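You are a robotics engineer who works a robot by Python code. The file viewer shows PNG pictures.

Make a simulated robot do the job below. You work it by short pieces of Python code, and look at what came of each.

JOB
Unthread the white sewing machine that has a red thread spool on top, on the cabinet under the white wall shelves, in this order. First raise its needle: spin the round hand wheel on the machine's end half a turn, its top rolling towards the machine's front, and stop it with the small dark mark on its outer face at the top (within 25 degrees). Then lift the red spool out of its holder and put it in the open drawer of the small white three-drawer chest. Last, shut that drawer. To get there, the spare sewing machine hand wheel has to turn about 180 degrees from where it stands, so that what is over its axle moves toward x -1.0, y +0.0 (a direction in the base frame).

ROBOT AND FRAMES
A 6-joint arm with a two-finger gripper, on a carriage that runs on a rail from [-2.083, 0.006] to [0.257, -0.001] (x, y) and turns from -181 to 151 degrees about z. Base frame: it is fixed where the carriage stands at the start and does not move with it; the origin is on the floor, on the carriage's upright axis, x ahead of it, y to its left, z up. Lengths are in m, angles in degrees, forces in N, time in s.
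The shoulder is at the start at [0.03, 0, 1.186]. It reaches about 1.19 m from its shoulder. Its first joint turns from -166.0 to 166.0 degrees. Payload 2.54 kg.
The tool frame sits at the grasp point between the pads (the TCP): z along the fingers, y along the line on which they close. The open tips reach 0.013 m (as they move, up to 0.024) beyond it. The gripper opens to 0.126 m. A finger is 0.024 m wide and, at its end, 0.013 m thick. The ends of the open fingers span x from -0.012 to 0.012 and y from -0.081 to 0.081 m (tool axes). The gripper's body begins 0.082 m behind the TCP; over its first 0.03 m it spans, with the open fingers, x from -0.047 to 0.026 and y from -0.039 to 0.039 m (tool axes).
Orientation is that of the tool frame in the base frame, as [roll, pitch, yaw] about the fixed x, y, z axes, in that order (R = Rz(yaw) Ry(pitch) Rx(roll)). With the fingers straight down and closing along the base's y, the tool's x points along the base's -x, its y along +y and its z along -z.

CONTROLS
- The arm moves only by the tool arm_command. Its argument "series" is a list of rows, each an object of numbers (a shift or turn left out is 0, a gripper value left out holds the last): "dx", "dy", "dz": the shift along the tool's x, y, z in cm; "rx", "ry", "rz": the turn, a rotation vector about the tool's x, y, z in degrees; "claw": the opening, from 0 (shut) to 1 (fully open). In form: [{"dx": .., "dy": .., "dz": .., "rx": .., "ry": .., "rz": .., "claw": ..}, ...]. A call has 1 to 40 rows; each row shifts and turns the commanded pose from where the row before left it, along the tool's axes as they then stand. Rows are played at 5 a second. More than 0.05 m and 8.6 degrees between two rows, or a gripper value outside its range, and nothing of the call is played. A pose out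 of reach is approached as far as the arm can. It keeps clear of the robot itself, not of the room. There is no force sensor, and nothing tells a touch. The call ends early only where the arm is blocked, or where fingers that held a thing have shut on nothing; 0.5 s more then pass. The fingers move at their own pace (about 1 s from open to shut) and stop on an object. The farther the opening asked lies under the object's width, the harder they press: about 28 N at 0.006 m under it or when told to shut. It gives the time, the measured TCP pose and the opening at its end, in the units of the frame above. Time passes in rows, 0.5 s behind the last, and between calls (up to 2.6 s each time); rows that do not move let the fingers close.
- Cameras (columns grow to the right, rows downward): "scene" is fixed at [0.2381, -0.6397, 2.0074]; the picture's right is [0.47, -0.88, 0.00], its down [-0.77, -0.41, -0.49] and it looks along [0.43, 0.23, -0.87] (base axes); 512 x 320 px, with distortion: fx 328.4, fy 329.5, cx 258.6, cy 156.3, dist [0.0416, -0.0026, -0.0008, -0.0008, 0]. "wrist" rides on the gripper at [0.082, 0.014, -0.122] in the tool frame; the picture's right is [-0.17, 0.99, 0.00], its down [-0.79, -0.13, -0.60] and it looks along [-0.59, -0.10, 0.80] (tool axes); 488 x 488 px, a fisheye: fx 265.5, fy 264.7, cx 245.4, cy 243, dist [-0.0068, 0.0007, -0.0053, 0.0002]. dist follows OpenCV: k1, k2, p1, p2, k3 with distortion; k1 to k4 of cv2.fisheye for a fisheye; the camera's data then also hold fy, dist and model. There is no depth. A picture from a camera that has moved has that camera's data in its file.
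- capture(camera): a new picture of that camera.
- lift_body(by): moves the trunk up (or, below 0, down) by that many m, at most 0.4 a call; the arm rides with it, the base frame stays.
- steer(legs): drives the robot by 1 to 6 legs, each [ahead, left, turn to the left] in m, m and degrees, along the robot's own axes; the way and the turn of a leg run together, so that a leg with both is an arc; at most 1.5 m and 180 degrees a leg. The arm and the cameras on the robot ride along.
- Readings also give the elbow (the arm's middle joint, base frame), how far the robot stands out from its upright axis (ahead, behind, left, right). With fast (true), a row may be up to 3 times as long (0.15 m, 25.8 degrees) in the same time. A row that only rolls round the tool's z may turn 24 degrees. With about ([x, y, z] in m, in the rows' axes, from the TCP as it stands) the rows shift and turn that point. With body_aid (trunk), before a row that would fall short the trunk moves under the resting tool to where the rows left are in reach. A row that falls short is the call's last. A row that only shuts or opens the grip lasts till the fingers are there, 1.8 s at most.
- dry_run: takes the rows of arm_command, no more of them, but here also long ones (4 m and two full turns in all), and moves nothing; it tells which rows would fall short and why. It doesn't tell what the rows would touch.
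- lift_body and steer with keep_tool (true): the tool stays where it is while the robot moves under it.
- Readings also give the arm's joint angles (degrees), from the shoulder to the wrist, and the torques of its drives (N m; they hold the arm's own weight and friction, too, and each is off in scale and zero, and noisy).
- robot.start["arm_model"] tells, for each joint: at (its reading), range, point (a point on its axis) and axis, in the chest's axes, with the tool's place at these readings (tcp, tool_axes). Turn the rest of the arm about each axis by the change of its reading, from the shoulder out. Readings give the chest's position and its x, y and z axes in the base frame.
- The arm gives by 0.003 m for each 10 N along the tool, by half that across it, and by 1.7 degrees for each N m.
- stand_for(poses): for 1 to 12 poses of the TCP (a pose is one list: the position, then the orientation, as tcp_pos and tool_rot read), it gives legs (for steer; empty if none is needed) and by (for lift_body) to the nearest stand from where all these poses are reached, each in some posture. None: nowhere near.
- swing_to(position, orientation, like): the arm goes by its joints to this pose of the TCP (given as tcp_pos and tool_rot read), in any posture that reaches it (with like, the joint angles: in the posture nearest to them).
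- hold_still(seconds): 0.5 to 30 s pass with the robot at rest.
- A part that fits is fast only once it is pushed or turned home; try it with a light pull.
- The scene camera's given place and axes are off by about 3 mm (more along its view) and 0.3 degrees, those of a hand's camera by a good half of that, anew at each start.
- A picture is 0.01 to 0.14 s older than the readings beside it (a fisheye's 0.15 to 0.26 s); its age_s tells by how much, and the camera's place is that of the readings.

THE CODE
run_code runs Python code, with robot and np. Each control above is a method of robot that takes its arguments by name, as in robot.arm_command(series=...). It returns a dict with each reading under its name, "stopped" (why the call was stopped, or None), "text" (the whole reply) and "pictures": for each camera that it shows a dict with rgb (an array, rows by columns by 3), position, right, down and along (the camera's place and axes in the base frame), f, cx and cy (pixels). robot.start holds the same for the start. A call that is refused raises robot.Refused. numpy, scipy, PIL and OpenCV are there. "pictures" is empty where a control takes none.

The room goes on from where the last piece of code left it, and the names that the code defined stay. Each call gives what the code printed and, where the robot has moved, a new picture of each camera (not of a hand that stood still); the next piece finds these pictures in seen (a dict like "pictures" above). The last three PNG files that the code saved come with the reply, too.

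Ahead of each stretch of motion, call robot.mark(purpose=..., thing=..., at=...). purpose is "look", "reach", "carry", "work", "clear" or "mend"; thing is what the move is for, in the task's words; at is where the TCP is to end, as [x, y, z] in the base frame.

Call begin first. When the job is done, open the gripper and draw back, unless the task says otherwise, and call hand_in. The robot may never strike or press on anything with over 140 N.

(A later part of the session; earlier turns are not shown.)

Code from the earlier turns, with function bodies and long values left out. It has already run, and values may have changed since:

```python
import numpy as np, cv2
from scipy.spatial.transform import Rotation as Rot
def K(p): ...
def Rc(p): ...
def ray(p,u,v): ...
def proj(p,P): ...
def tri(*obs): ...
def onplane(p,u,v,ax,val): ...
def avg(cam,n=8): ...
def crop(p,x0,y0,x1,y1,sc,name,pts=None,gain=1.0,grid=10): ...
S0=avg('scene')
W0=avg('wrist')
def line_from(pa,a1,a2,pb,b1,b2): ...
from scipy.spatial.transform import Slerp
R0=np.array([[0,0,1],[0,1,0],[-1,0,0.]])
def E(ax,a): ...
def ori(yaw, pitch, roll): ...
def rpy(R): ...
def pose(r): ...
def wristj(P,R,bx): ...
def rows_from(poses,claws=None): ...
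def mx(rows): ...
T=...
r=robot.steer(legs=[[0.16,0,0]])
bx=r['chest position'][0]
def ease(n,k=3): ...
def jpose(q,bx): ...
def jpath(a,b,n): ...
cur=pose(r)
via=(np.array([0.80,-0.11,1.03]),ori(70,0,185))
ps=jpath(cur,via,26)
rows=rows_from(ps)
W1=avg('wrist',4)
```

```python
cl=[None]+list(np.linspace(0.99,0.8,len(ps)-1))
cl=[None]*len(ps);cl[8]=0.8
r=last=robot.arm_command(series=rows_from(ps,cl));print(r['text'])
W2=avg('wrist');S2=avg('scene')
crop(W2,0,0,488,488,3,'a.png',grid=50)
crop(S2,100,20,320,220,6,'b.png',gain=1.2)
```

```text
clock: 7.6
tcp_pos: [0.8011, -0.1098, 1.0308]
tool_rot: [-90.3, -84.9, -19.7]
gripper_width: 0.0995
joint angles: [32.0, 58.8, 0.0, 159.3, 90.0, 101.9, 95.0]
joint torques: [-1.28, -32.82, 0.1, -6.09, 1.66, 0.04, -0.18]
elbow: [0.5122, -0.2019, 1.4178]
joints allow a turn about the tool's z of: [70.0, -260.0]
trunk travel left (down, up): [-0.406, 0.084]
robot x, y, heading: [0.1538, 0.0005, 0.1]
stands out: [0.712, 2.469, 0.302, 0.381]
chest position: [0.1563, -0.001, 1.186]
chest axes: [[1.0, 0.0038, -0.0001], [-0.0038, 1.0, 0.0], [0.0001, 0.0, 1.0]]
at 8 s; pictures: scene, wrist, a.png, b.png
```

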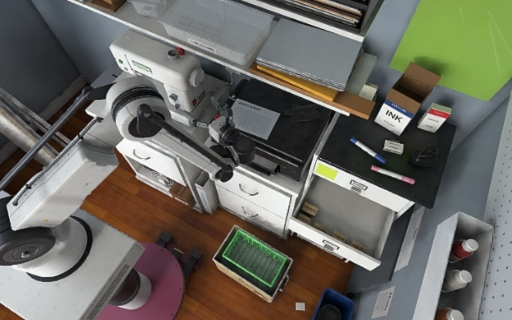

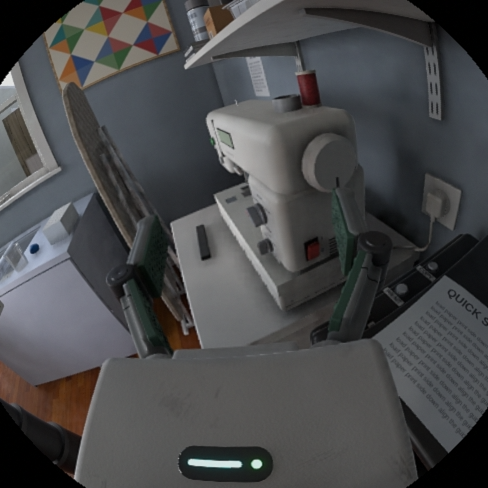

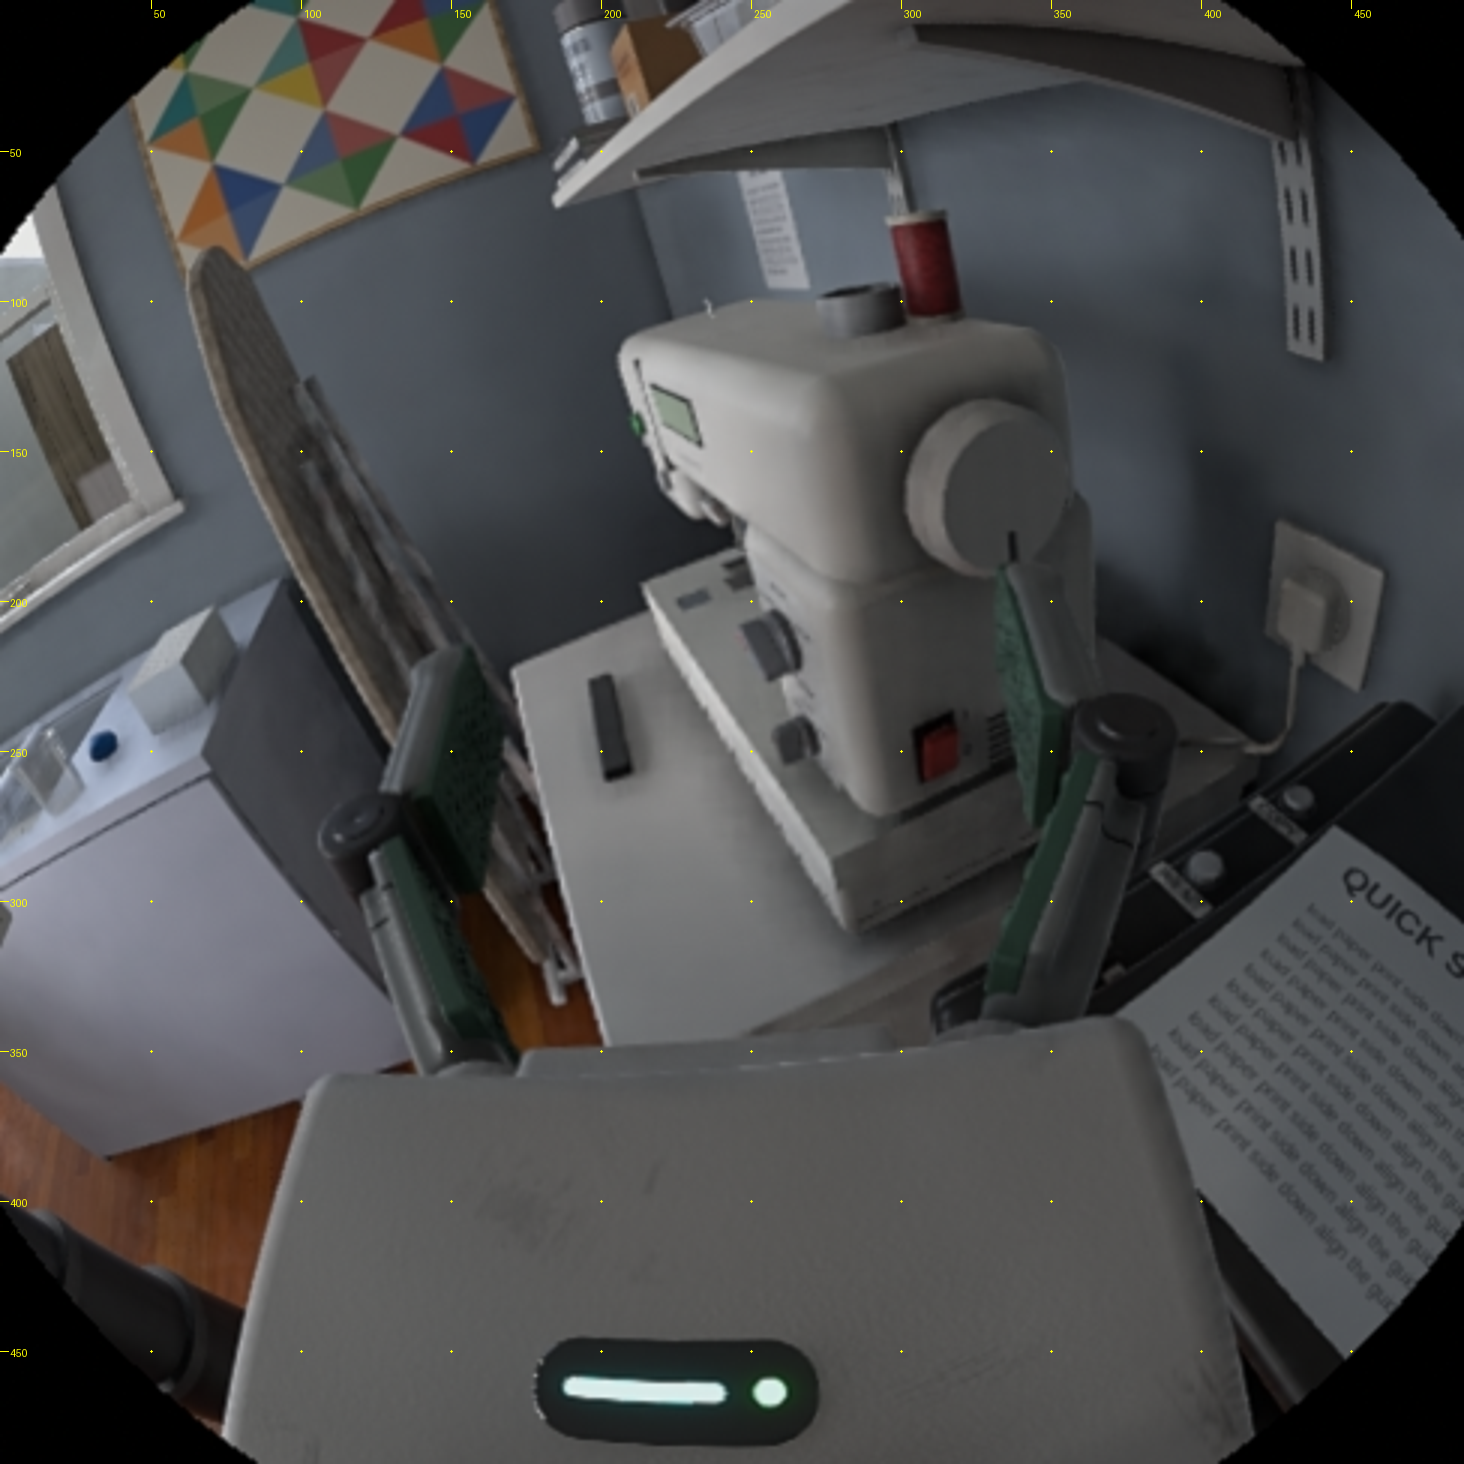

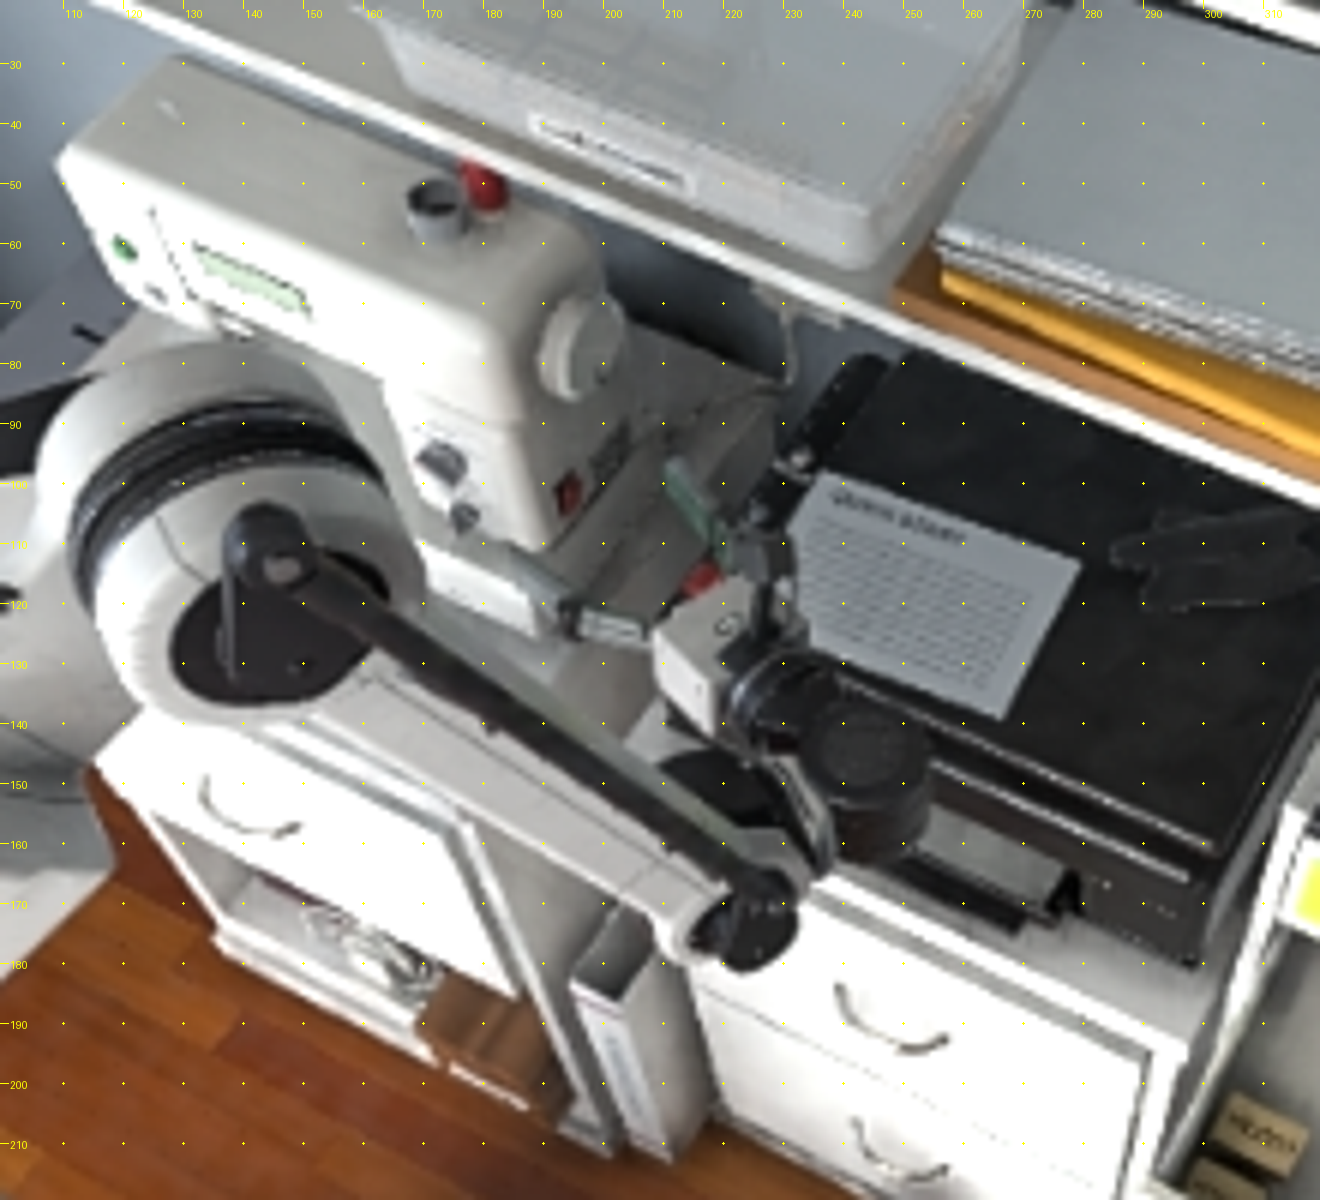

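```python
crop(W2,262,60,372,200,9,'a.png',gain=1.8)
crop(W1,395,290,488,460,7,'b.png',gain=1.5)
crop(W2,230,0,460,130,6,'c.png',gain=1.8)
print({k:v for k,v in W2.items() if k!='rgb'})
```

```text
{'position': array([ 0.7787, -0.2314,  1.1121]), 'right': array([ 0.9099, -0.3299, -0.2515]), 'down': array([-0.3934, -0.494 , -0.7754]), 'along': array([ 0.1317,  0.8044, -0.5793]), 'f': 265.5, 'cx': 245.4, 'cy': 243.0, 'fy': 264.7, 'dist': array([-0.0068,  0.0007, -0.0053,  0.0002]), 'model': 'fisheye', 'age_s': 0.196}
at 8 s; pictures: a.png, b.png, c.png
```

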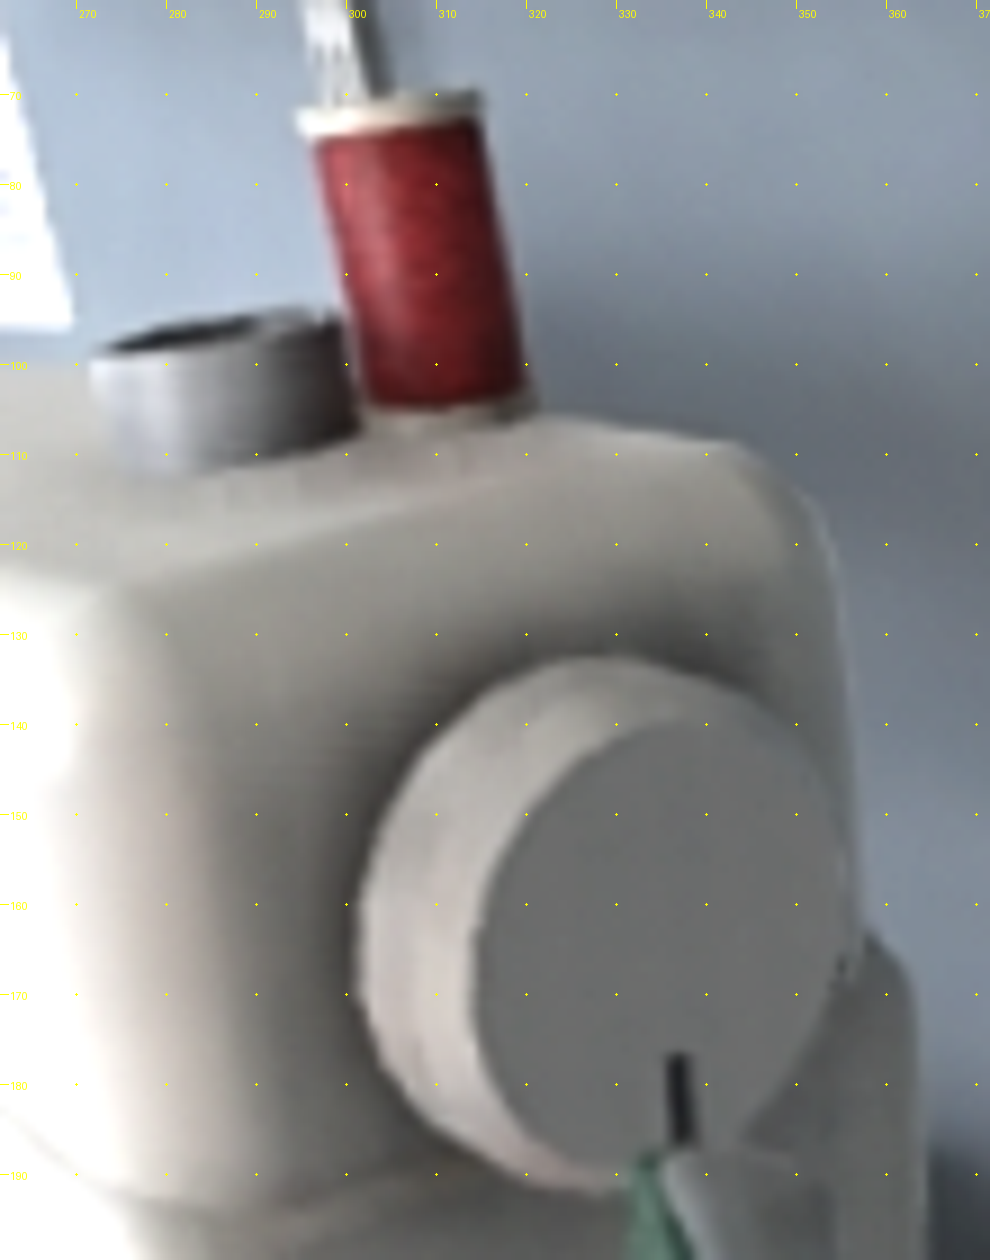

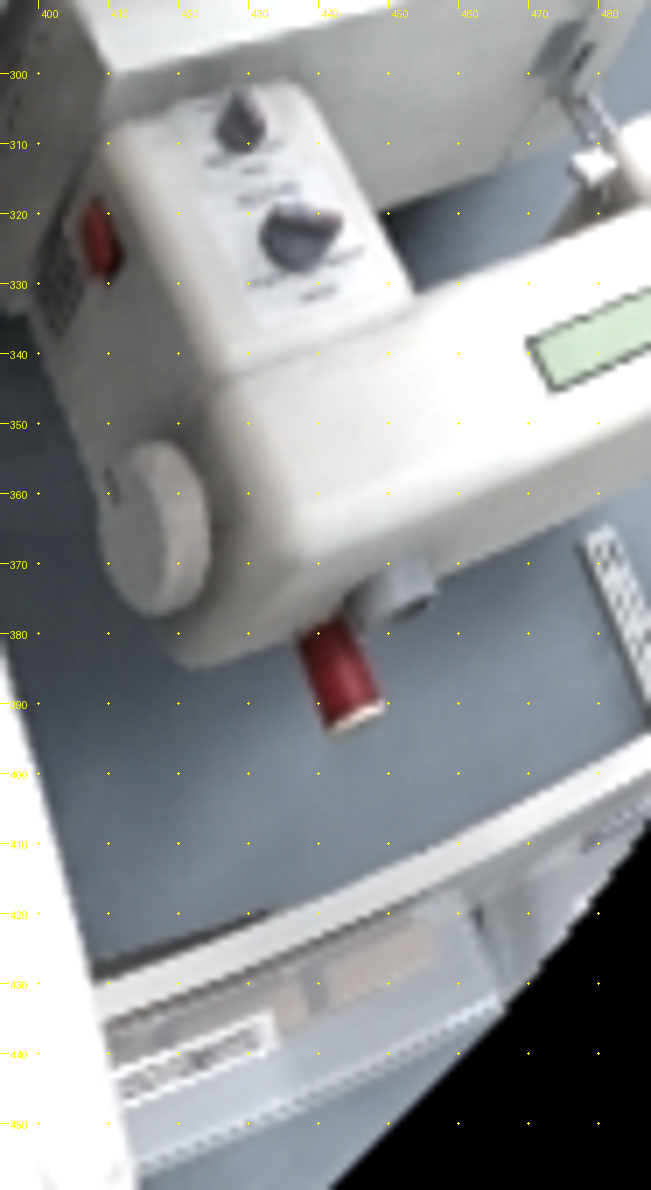

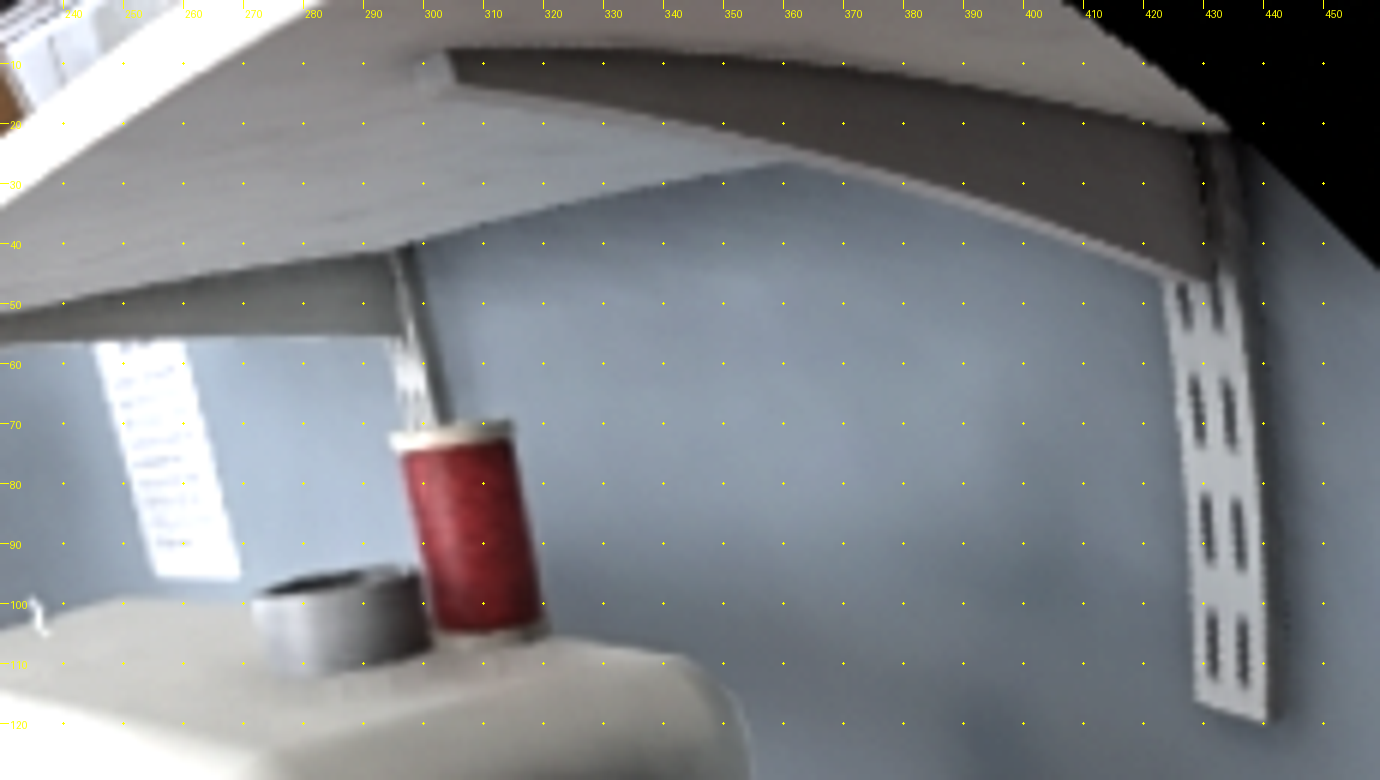

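```python
from scipy.optimize import least_squares
crop(W2,190,100,340,320,6,'a.png',gain=1.5)
obs={'mark':[(S0,199.5,82.3),(W0,397,381.5),(W1,410.3,359),(W2,337.2,181.7)],
'switch':[(S0,194.3,101.8),(W0,396.2,349),(W1,408.5,323.5),(W2,313,250.5)],
'bed':[(S0,187.3,118),(W0,398,329.7),(W1,410,300),(W2,278,286)],
'spooltop':[(W0,426.7,408.3),(W1,445.5,392.3),(W2,304.5,70.7)],
'spoolbase':[(S0,181,52.5),(W2,311.3,105.3)],
'cup':[(S0,171.5,52.3),(W0,433,395.5),(W1,451.5,376.3),(W2,285.5,96.5)],
'green':[(S0,120.3,61),(W0,481,346),(W2,211.5,141)],
'wheel':[(S0,198.8,77.5),(W1,413.7,365),(W2,335,165)],
'paper':[(S0,236,97.7),(W2,445,275.5)],
'copy':[(S0,232.7,96),(W2,432.5,265.5)]}
for k,o in obs.items(): print(k,tri(*o),'S+W2',tri(o[0],o[-1]))
print('shelf low',line_from(W2,(284,0),(187,68),W1,(408,429.5),(487,394)))
print('shelf low',line_from(W2,(284,0),(187,68),S0,(160,37.5),(348,115.5)))
for z in (1.165,1.17,1.175): print(z,onplane(W2,303,7.5,2,z),onplane(W2,428,21,2,z))
```

```text
mark (array([0.9403, 0.0058, 0.9713]), [0.0076, 0.0033, 0.0062, 0.0036]) S+W2 (array([0.9464, 0.0161, 0.9639]), [0.0048, 0.0048])
switch (array([0.9081, 0.0298, 0.8655]), [0.0092, 0.0016, 0.0055, 0.0028]) S+W2 (array([0.9218, 0.0545, 0.8396]), [0.0025, 0.0025])
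bed (array([0.8448, 0.0326, 0.8252]), [0.0095, 0.002, 0.0058, 0.0038]) S+W2 (array([0.8538, 0.0566, 0.798 ]), [0.002, 0.002])
spooltop (array([0.9844, 0.102 , 1.0971]), [0.0021, 0.0023, 0.0028]) S+W2 (array([0.986 , 0.1044, 1.0977]), [0.0021, 0.0021])
spoolbase (array([0.9878, 0.1162, 1.044 ]), [0.0048, 0.0048]) S+W2 (array([0.9878, 0.1162, 1.044 ]), [0.0048, 0.0048])
cup (array([0.9558, 0.1281, 1.0635]), [0.0089, 0.0008, 0.0062, 0.0042]) S+W2 (array([0.9574, 0.1352, 1.0628]), [0.0058, 0.0058])
green (array([0.8706, 0.3527, 0.9839]), [0.0064, 0.0052, 0.0025]) S+W2 (array([0.8713, 0.3612, 0.9816]), [0.0033, 0.0033])
wheel (array([0.9472, 0.013 , 0.988 ]), [0.0055, 0.0047, 0.0018]) S+W2 (array([0.9501, 0.0195, 0.9851]), [0.0029, 0.0029])
paper (array([ 0.9699, -0.1422,  0.9225]), [0.0049, 0.0049]) S+W2 (array([ 0.9699, -0.1422,  0.9225]), [0.0049, 0.0049])
copy (array([ 0.9824, -0.1175,  0.9082]), [0.0039, 0.0039]) S+W2 (array([ 0.9824, -0.1175,  0.9082]), [0.0039, 0.0039])
shelf low [array([ 0.906, -0.023,  1.173]), array([0.899, 0.527, 1.175])]
shelf low [array([ 0.907, -0.021,  1.174]), array([0.905, 0.563, 1.178])]
1.165 [ 0.9228 -0.0227  1.165 ] [ 1.1194 -0.0231  1.165 ]
1.17 [ 0.9365 -0.0029  1.17  ] [ 1.1516 -0.0034  1.17  ]
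1.175 [0.9501 0.0168 1.175 ] [1.1838 0.0163 1.175 ]
at 8 s; pictures: a.png
```

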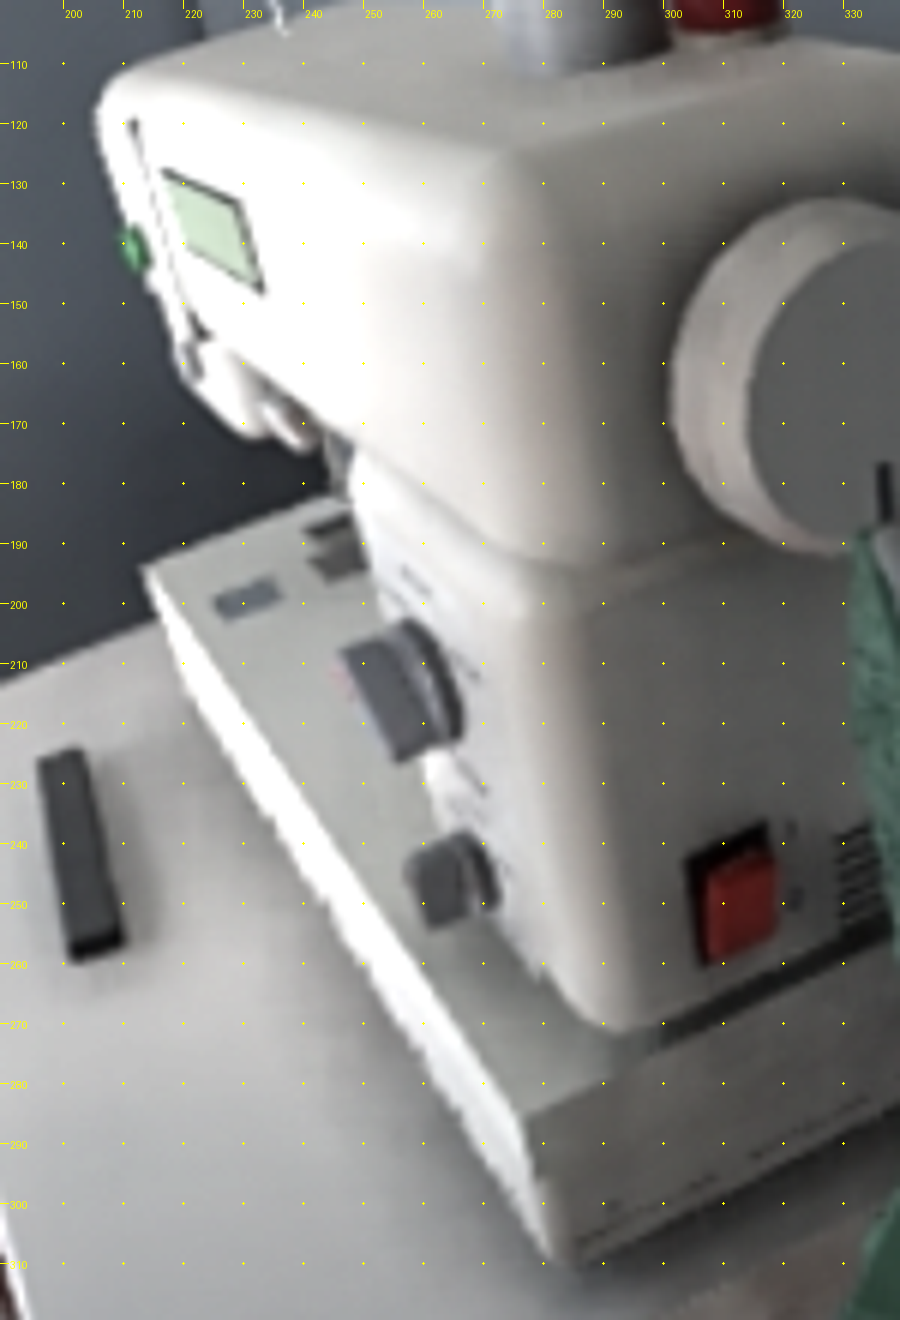

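```python
crop(W1,60,225,380,360,5,'a.png',gain=1.6)
crop(S2,195,100,265,190,14,'b.png',gain=1.8)
crop(W2,300,220,488,460,5,'c.png',gain=2.5)
```

```text
at 8 s; pictures: a.png, b.png, c.png
```

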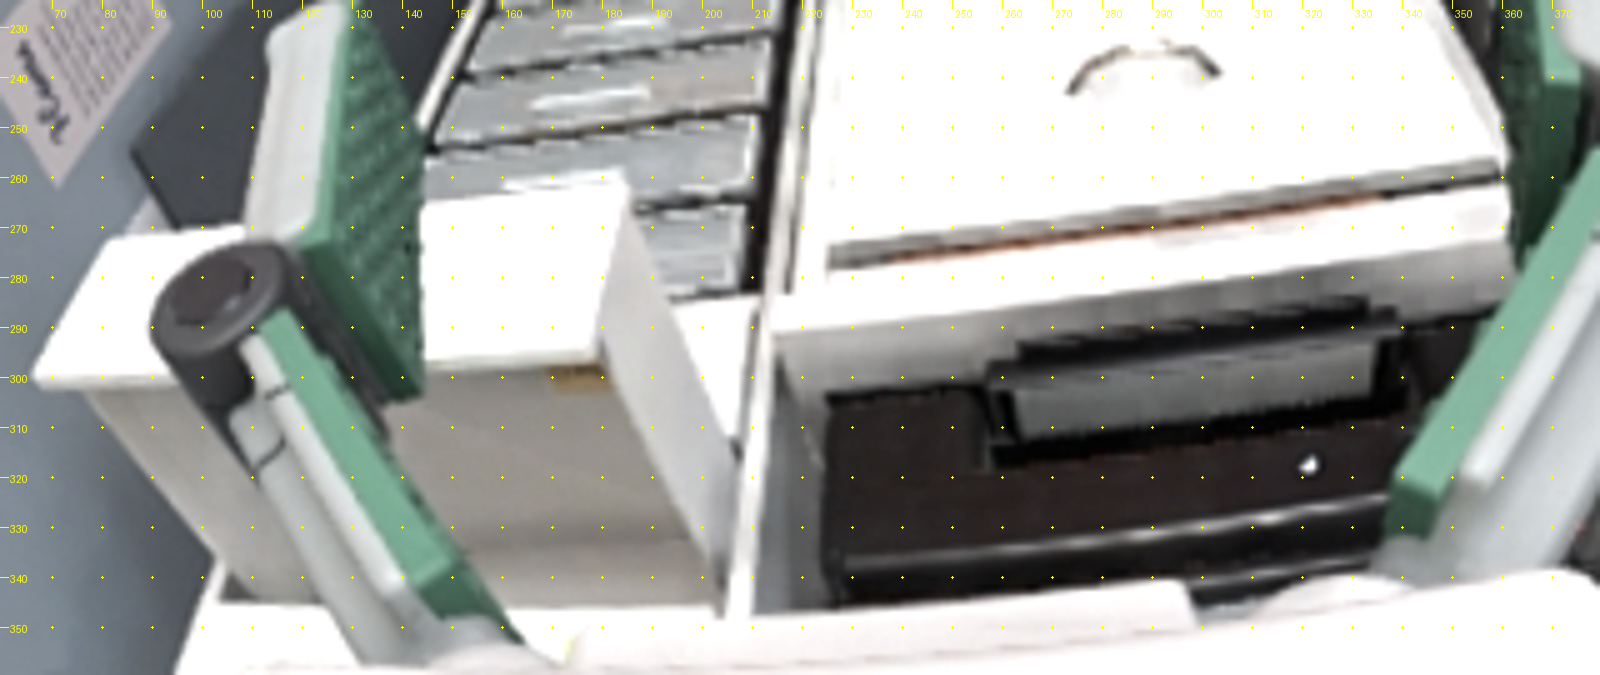

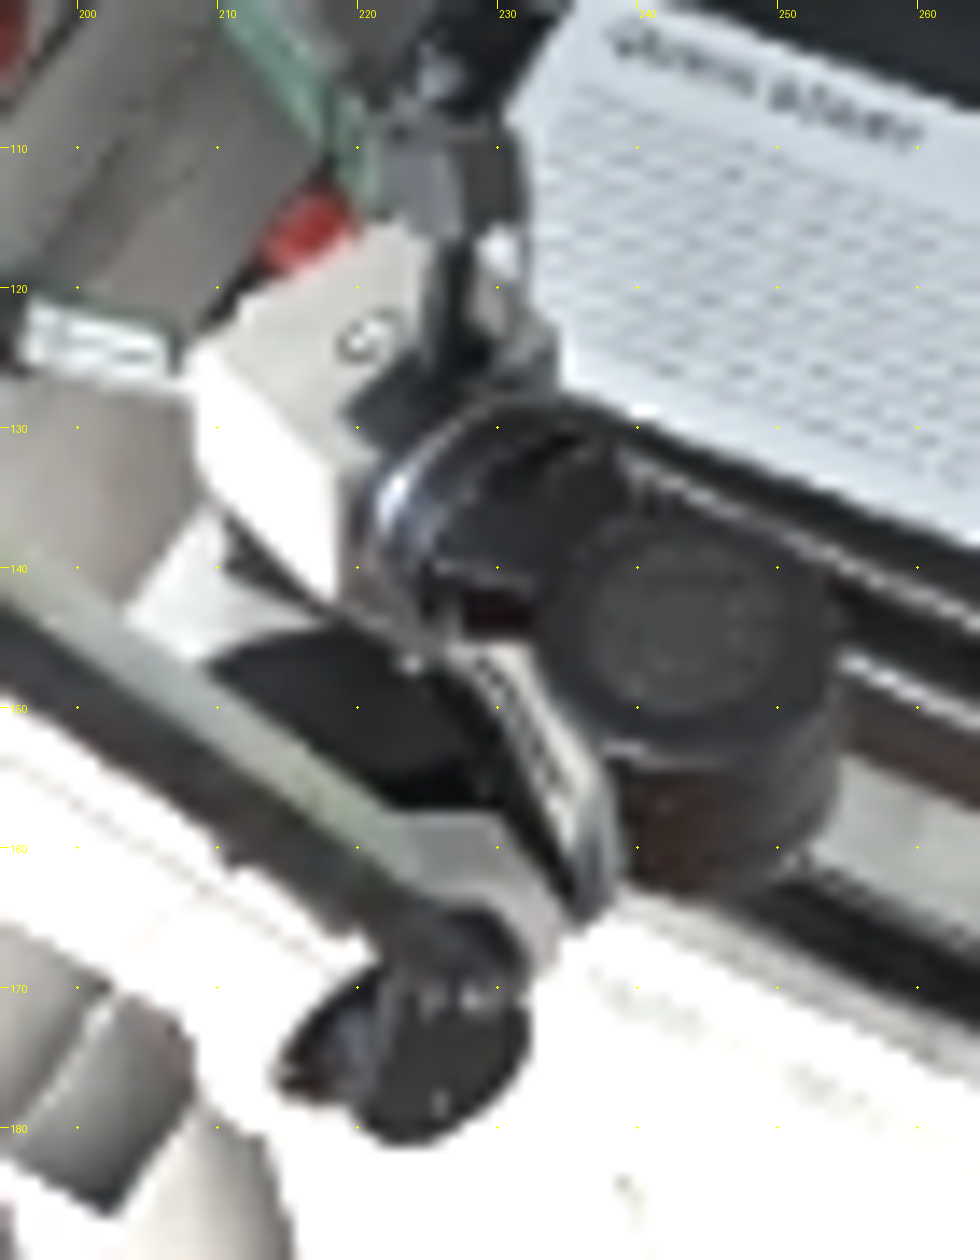

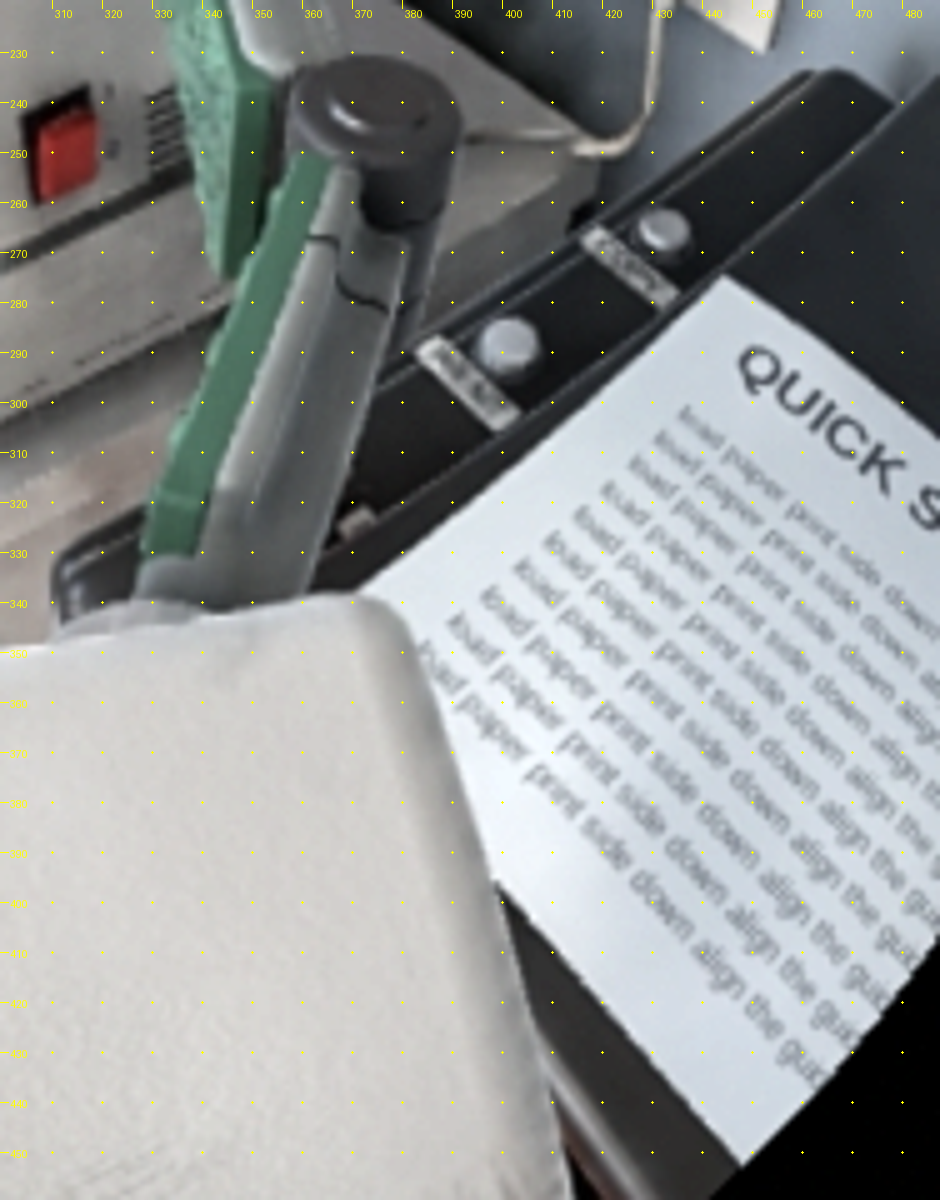

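```python
obs.update({'drTL':[(S0,290,218),(W0,199.5,336),(W1,179,295)],'drTR':[(S0,380,263.5),(W0,96.5,336),(W1,66.5,299.5)],
'drBL':[(S0,287.5,228.5),(W0,202.5,304.2),(W1,184.5,260.5)],'drBR':[(S0,370,270.3),(W1,81,272.3)],
'pc':[(S0,297.3,194.5),(W0,227,322),(W1,214,291)],'hl':[(S0,239.3,184),(W0,304.5,273),(W1,303,239)],'hr':[(S0,256.7,192.5),(W0,278,276),(W1,273.7,243)],
'led':[(S0,241.3,144.8),(W1,321.3,317.3)],'menu':[(S0,225.7,104.8),(W2,401.5,288.5)],
'bedL':[(S0,117,86),(W0,478.3,304),(W2,213.5,194)],'bedbot':[(S0,189.5,126),(W0,392.5,314.5),(W2,282.5,310)]})
def adj(p,x,extra=None):
    q=dict(p);R=Rc(p);U,_,Vt=np.linalg.svd(R);R=U@Vt
    if extra is not None: x=x+extra
    q['position']=p['position']+R@x[:3];R=R@Rot.from_rotvec(x[3:]).as_matrix()
    q['right'],q['down'],q['along']=R.T;return q
def BA(obs,verbose=True):
    views=[]
    for o in obs.values():
        for p,_,_ in o:
            if not any(p is v for v in views) and p['model']=='fisheye': views.append(p)
    names=list(obs);X0=np.array([tri(*obs[n])[0] for n in names]);nv=len(views)
    def cams(x):
        c={id(v):adj(v,x[6:12],x[12+6*i:18+6*i]) for i,v in enumerate(views)};c['S']=adj(S0,x[:6]);return c
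    sig=np.r_[[.003,.003,.005],[np.radians(.3)]*3,[.002]*3,[np.radians(.2)]*3,np.tile([.001]*3+[np.radians(.12)]*3,nv)]
    def f(x):
        c=cams(x);X=x[12+6*nv:].reshape(-1,3);res=[x[:12+6*nv]/sig]
        for n,P in zip(names,X):
            for p,u,v in obs[n]: res.append((proj(c.get(id(p),c['S']),P)[0]-(u,v))/0.6)
        return np.concatenate(res)
    s=least_squares(f,np.r_[np.zeros(12+6*nv),X0.ravel()],loss='soft_l1',x_scale=0.003)
    x=s.x;X=x[12+6*nv:].reshape(-1,3);sd=np.sqrt(np.diag(np.linalg.inv(s.jac.T@s.jac)))[12+6*nv:].reshape(-1,3)
    if verbose:
        print('scene',x[:3].round(4),np.degrees(x[3:6]).round(2),'wrist',x[6:9].round(4),np.degrees(x[9:12]).round(2),'rms',np.sqrt(np.mean(s.fun**2)).round(2))
        for n,P,e in zip(names,X,sd): print(n,P.round(4),e.round(4))
    return x,dict(zip(names,X)),cams(x)
xb,PT,C=BA(obs)
Sa=C['S'];W2a=C[id(W2)];W1a=C[id(W1)]
y0=PT['mark'][1]
rim=[(314,168),(315.5,158),(321,148.5),(329,142),(338,139.5),(316,179),(321,187),(328,190.5),(354.5,168),(350,179),(355,156)]
Q=np.array([onplane(W2a,*q,1,y0) for q in rim])
s=least_squares(lambda c:np.hypot(Q[:,0]-c[0],Q[:,2]-c[1])-c[2],[.94,1,.03]);print('wheel',s.x,s.fun.round(4))
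print('mark ends',onplane(W2a,337,176.5,1,y0),onplane(W2a,337.5,187,1,y0))
for y in (0.015,0.02,0.025,0.03):
    Q=np.array([onplane(W2a,*q,1,y0+y) for q in [(301.3,163),(304,151),(311,141),(320,134.5),(303,176)]]);print(y,np.hypot(Q[:,0]-s.x[0],Q[:,2]-s.x[1]).round(4))
P,R=pose(last)
for n,v in [('wristctr',[0,0,-.236]),('cam',[.082,.014,-.122]),('tcp',[0,0,0])]: print(n,proj(Sa,P+R@v))
for h in (-.05,-.03,.03,.05,.07): print(h,proj(Sa,P+R@[0,0,-.236]+[0,0,h]))
for v in [[.026,.039,-.082],[.026,-.039,-.082],[-.047,-.039,-.082],[-.047,.039,-.082],[.026,-.039,-.15],[-.047,-.039,-.15]]: print(v,proj(Sa,P+R@v))
```

```text
scene [ 0.0007 -0.0005  0.0038] [0.09 0.34 0.18] wrist [-0.0005 -0.0006 -0.0002] [-0.14  0.11  0.07] rms 0.5
mark [0.9444 0.0053 0.9703] [0.0036 0.0037 0.0027]
switch [0.9101 0.0271 0.8666] [0.0031 0.0034 0.003 ]
bed [0.848  0.031  0.8264] [0.0025 0.0031 0.003 ]
spooltop [0.9856 0.1029 1.099 ] [0.0039 0.0041 0.0019]
spoolbase [0.9882 0.1079 1.0458] [0.0038 0.0046 0.0022]
cup [0.9589 0.1265 1.0646] [0.0033 0.0037 0.002 ]
green [0.8723 0.346  0.9851] [0.0033 0.0048 0.0026]
wheel [0.9475 0.0103 0.9896] [0.0039 0.0041 0.0026]
paper [ 1.0015 -0.1327  0.8882] [0.0169 0.0076 0.0172]
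copy [ 1.0082 -0.1081  0.8814] [0.0121 0.0067 0.0124]
drTL [ 0.6297 -0.5622  0.8868] [0.0044 0.0023 0.0044]
drTR [ 0.6275 -0.89    0.8841] [0.0041 0.004  0.0049]
drBL [ 0.6217 -0.5641  0.7857] [0.0047 0.0026 0.0059]
drBR [ 0.6233 -0.8888  0.7827] [0.0044 0.0044 0.0063]
pc [ 0.7872 -0.5362  0.7324] [0.0057 0.0025 0.0064]
hl [ 0.7801 -0.252   0.5542] [0.0065 0.0032 0.0088]
hr [ 0.7814 -0.3495  0.5517] [0.0071 0.0027 0.0096]
led [ 0.8329 -0.2489  0.8368] [0.0058 0.0028 0.0054]
menu [ 0.9742 -0.0908  0.8481] [0.0243 0.0174 0.0331]
bedL [0.843  0.4145 0.8294] [0.0036 0.0063 0.0044]
bedbot [0.8467 0.035  0.7629] [0.0027 0.0034 0.0039]
wheel [0.94472699 0.99100989 0.03070941] [-0.0004  0.0003  0.0002  0.      0.0002 -0.0007  0.0001  0.0005 -0.0003
  0.0003 -0.0002]
mark ends [0.9449 0.0053 0.9769] [0.9442 0.0053 0.9631]
0.015 [0.0379 0.0382 0.0374 0.037  0.0376]
0.02 [0.0348 0.0349 0.0345 0.0349 0.0355]
0.025 [0.0318 0.0315 0.0316 0.0331 0.0337]
0.03 [0.0289 0.0282 0.0288 0.0316 0.0323]
wristctr [[244.04700951 150.16564566]]
cam [[225.79990898 112.4776378 ]]
tcp [[202.1248957  108.78081513]]
-0.05 [[244.53807734 157.26502474]]
-0.03 [[244.34621274 154.48989871]]
0.03 [[243.73321768 145.6350097 ]]
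0.05 [[243.51537542 142.49240321]]
0.07 [[243.29020219 139.2463372 ]]
[0.026, 0.039, -0.082] [[224.3950146  112.54168669]]
[0.026, -0.039, -0.082] [[206.85179932 123.39707076]]
[-0.047, -0.039, -0.082] [[208.11921079 135.83223855]]
[-0.047, 0.039, -0.082] [[224.75844383 125.20070536]]
[0.026, -0.039, -0.15] [[219.11802585 135.71525489]]
[-0.047, -0.039, -0.15] [[219.76496395 147.75410148]]
at 8 s; pictures: none, as the robot has not moved
```

```python
def lpath(a,b,n,k=2):
    sl=Slerp([0,1],Rot.from_matrix([a[1],b[1]]))
    return [(a[0]+(b[0]-a[0])*s,sl(min(s,1)).as_matrix()) for s in ease(n,k)]
pre=(np.array([0.945,-0.04,0.991]),ori(90,0,235))
ps=lpath(pose(last),pre,11);rows=rows_from(ps);print(mx(rows))
for p in ps[::2]: print(p[0].round(3),wristj(*p,bx))
d=robot.dry_run(series=rows)['text'];print(d)
if 'every row' in d:
    robot.mark(purpose='reach',thing='sewing machine hand wheel',at=[0.945,0.001,0.991])
    r=last=robot.arm_command(series=rows);print(r['text'])
    W3=avg('wrist');S3=avg('scene')
    crop(W3,0,0,488,488,3,'a.png',grid=50,gain=1.5)
    crop(S3,140,30,300,170,8,'b.png',gain=1.4)
```

```text
(11, np.float64(1.7533286586496613), np.float64(5.693080238125057))
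[ 0.801 -0.11   1.031] [ 31.82  89.97 101.82  95.09   0.63   1.03]
[ 0.819 -0.101  1.026] [ 30.1   88.97 102.54 101.2    0.65   1.03]
[ 0.85  -0.086  1.017] [ 27.36  87.93 104.07 111.55   0.69   1.03]
[ 0.881 -0.071  1.009] [ 24.81  87.71 105.9  122.09   0.73   1.02]
[ 0.911 -0.056  1.   ] [ 22.42  88.33 107.86 132.86   0.76   1.01]
[ 0.939 -0.043  0.993] [ 20.41  89.62 109.61 142.77   0.8    0.99]
every row is in reach
clock: 10.2
tcp_pos: [0.9429, -0.0382, 0.9921]
tool_rot: [-90.4, -35.1, 0.4]
gripper_width: 0.0995
joint angles: [20.1, 75.0, 0.0, 138.4, 89.7, 110.0, 144.7]
joint torques: [-1.12, -40.3, 0.21, -10.92, 1.65, -0.08, -0.17]
elbow: [0.5941, -0.1489, 1.3019]
joints allow a turn about the tool's z of: [20.0, -310.0]
trunk travel left (down, up): [-0.406, 0.084]
robot x, y, heading: [0.1538, 0.0005, 0.1]
stands out: [0.889, 2.469, 0.302, 0.319]
chest position: [0.1564, -0.0009, 1.186]
chest axes: [[1.0, 0.0038, -0.0001], [-0.0038, 1.0, 0.0], [0.0001, 0.0, 1.0]]
at 10 s; pictures: scene, wrist, a.png, b.png
```

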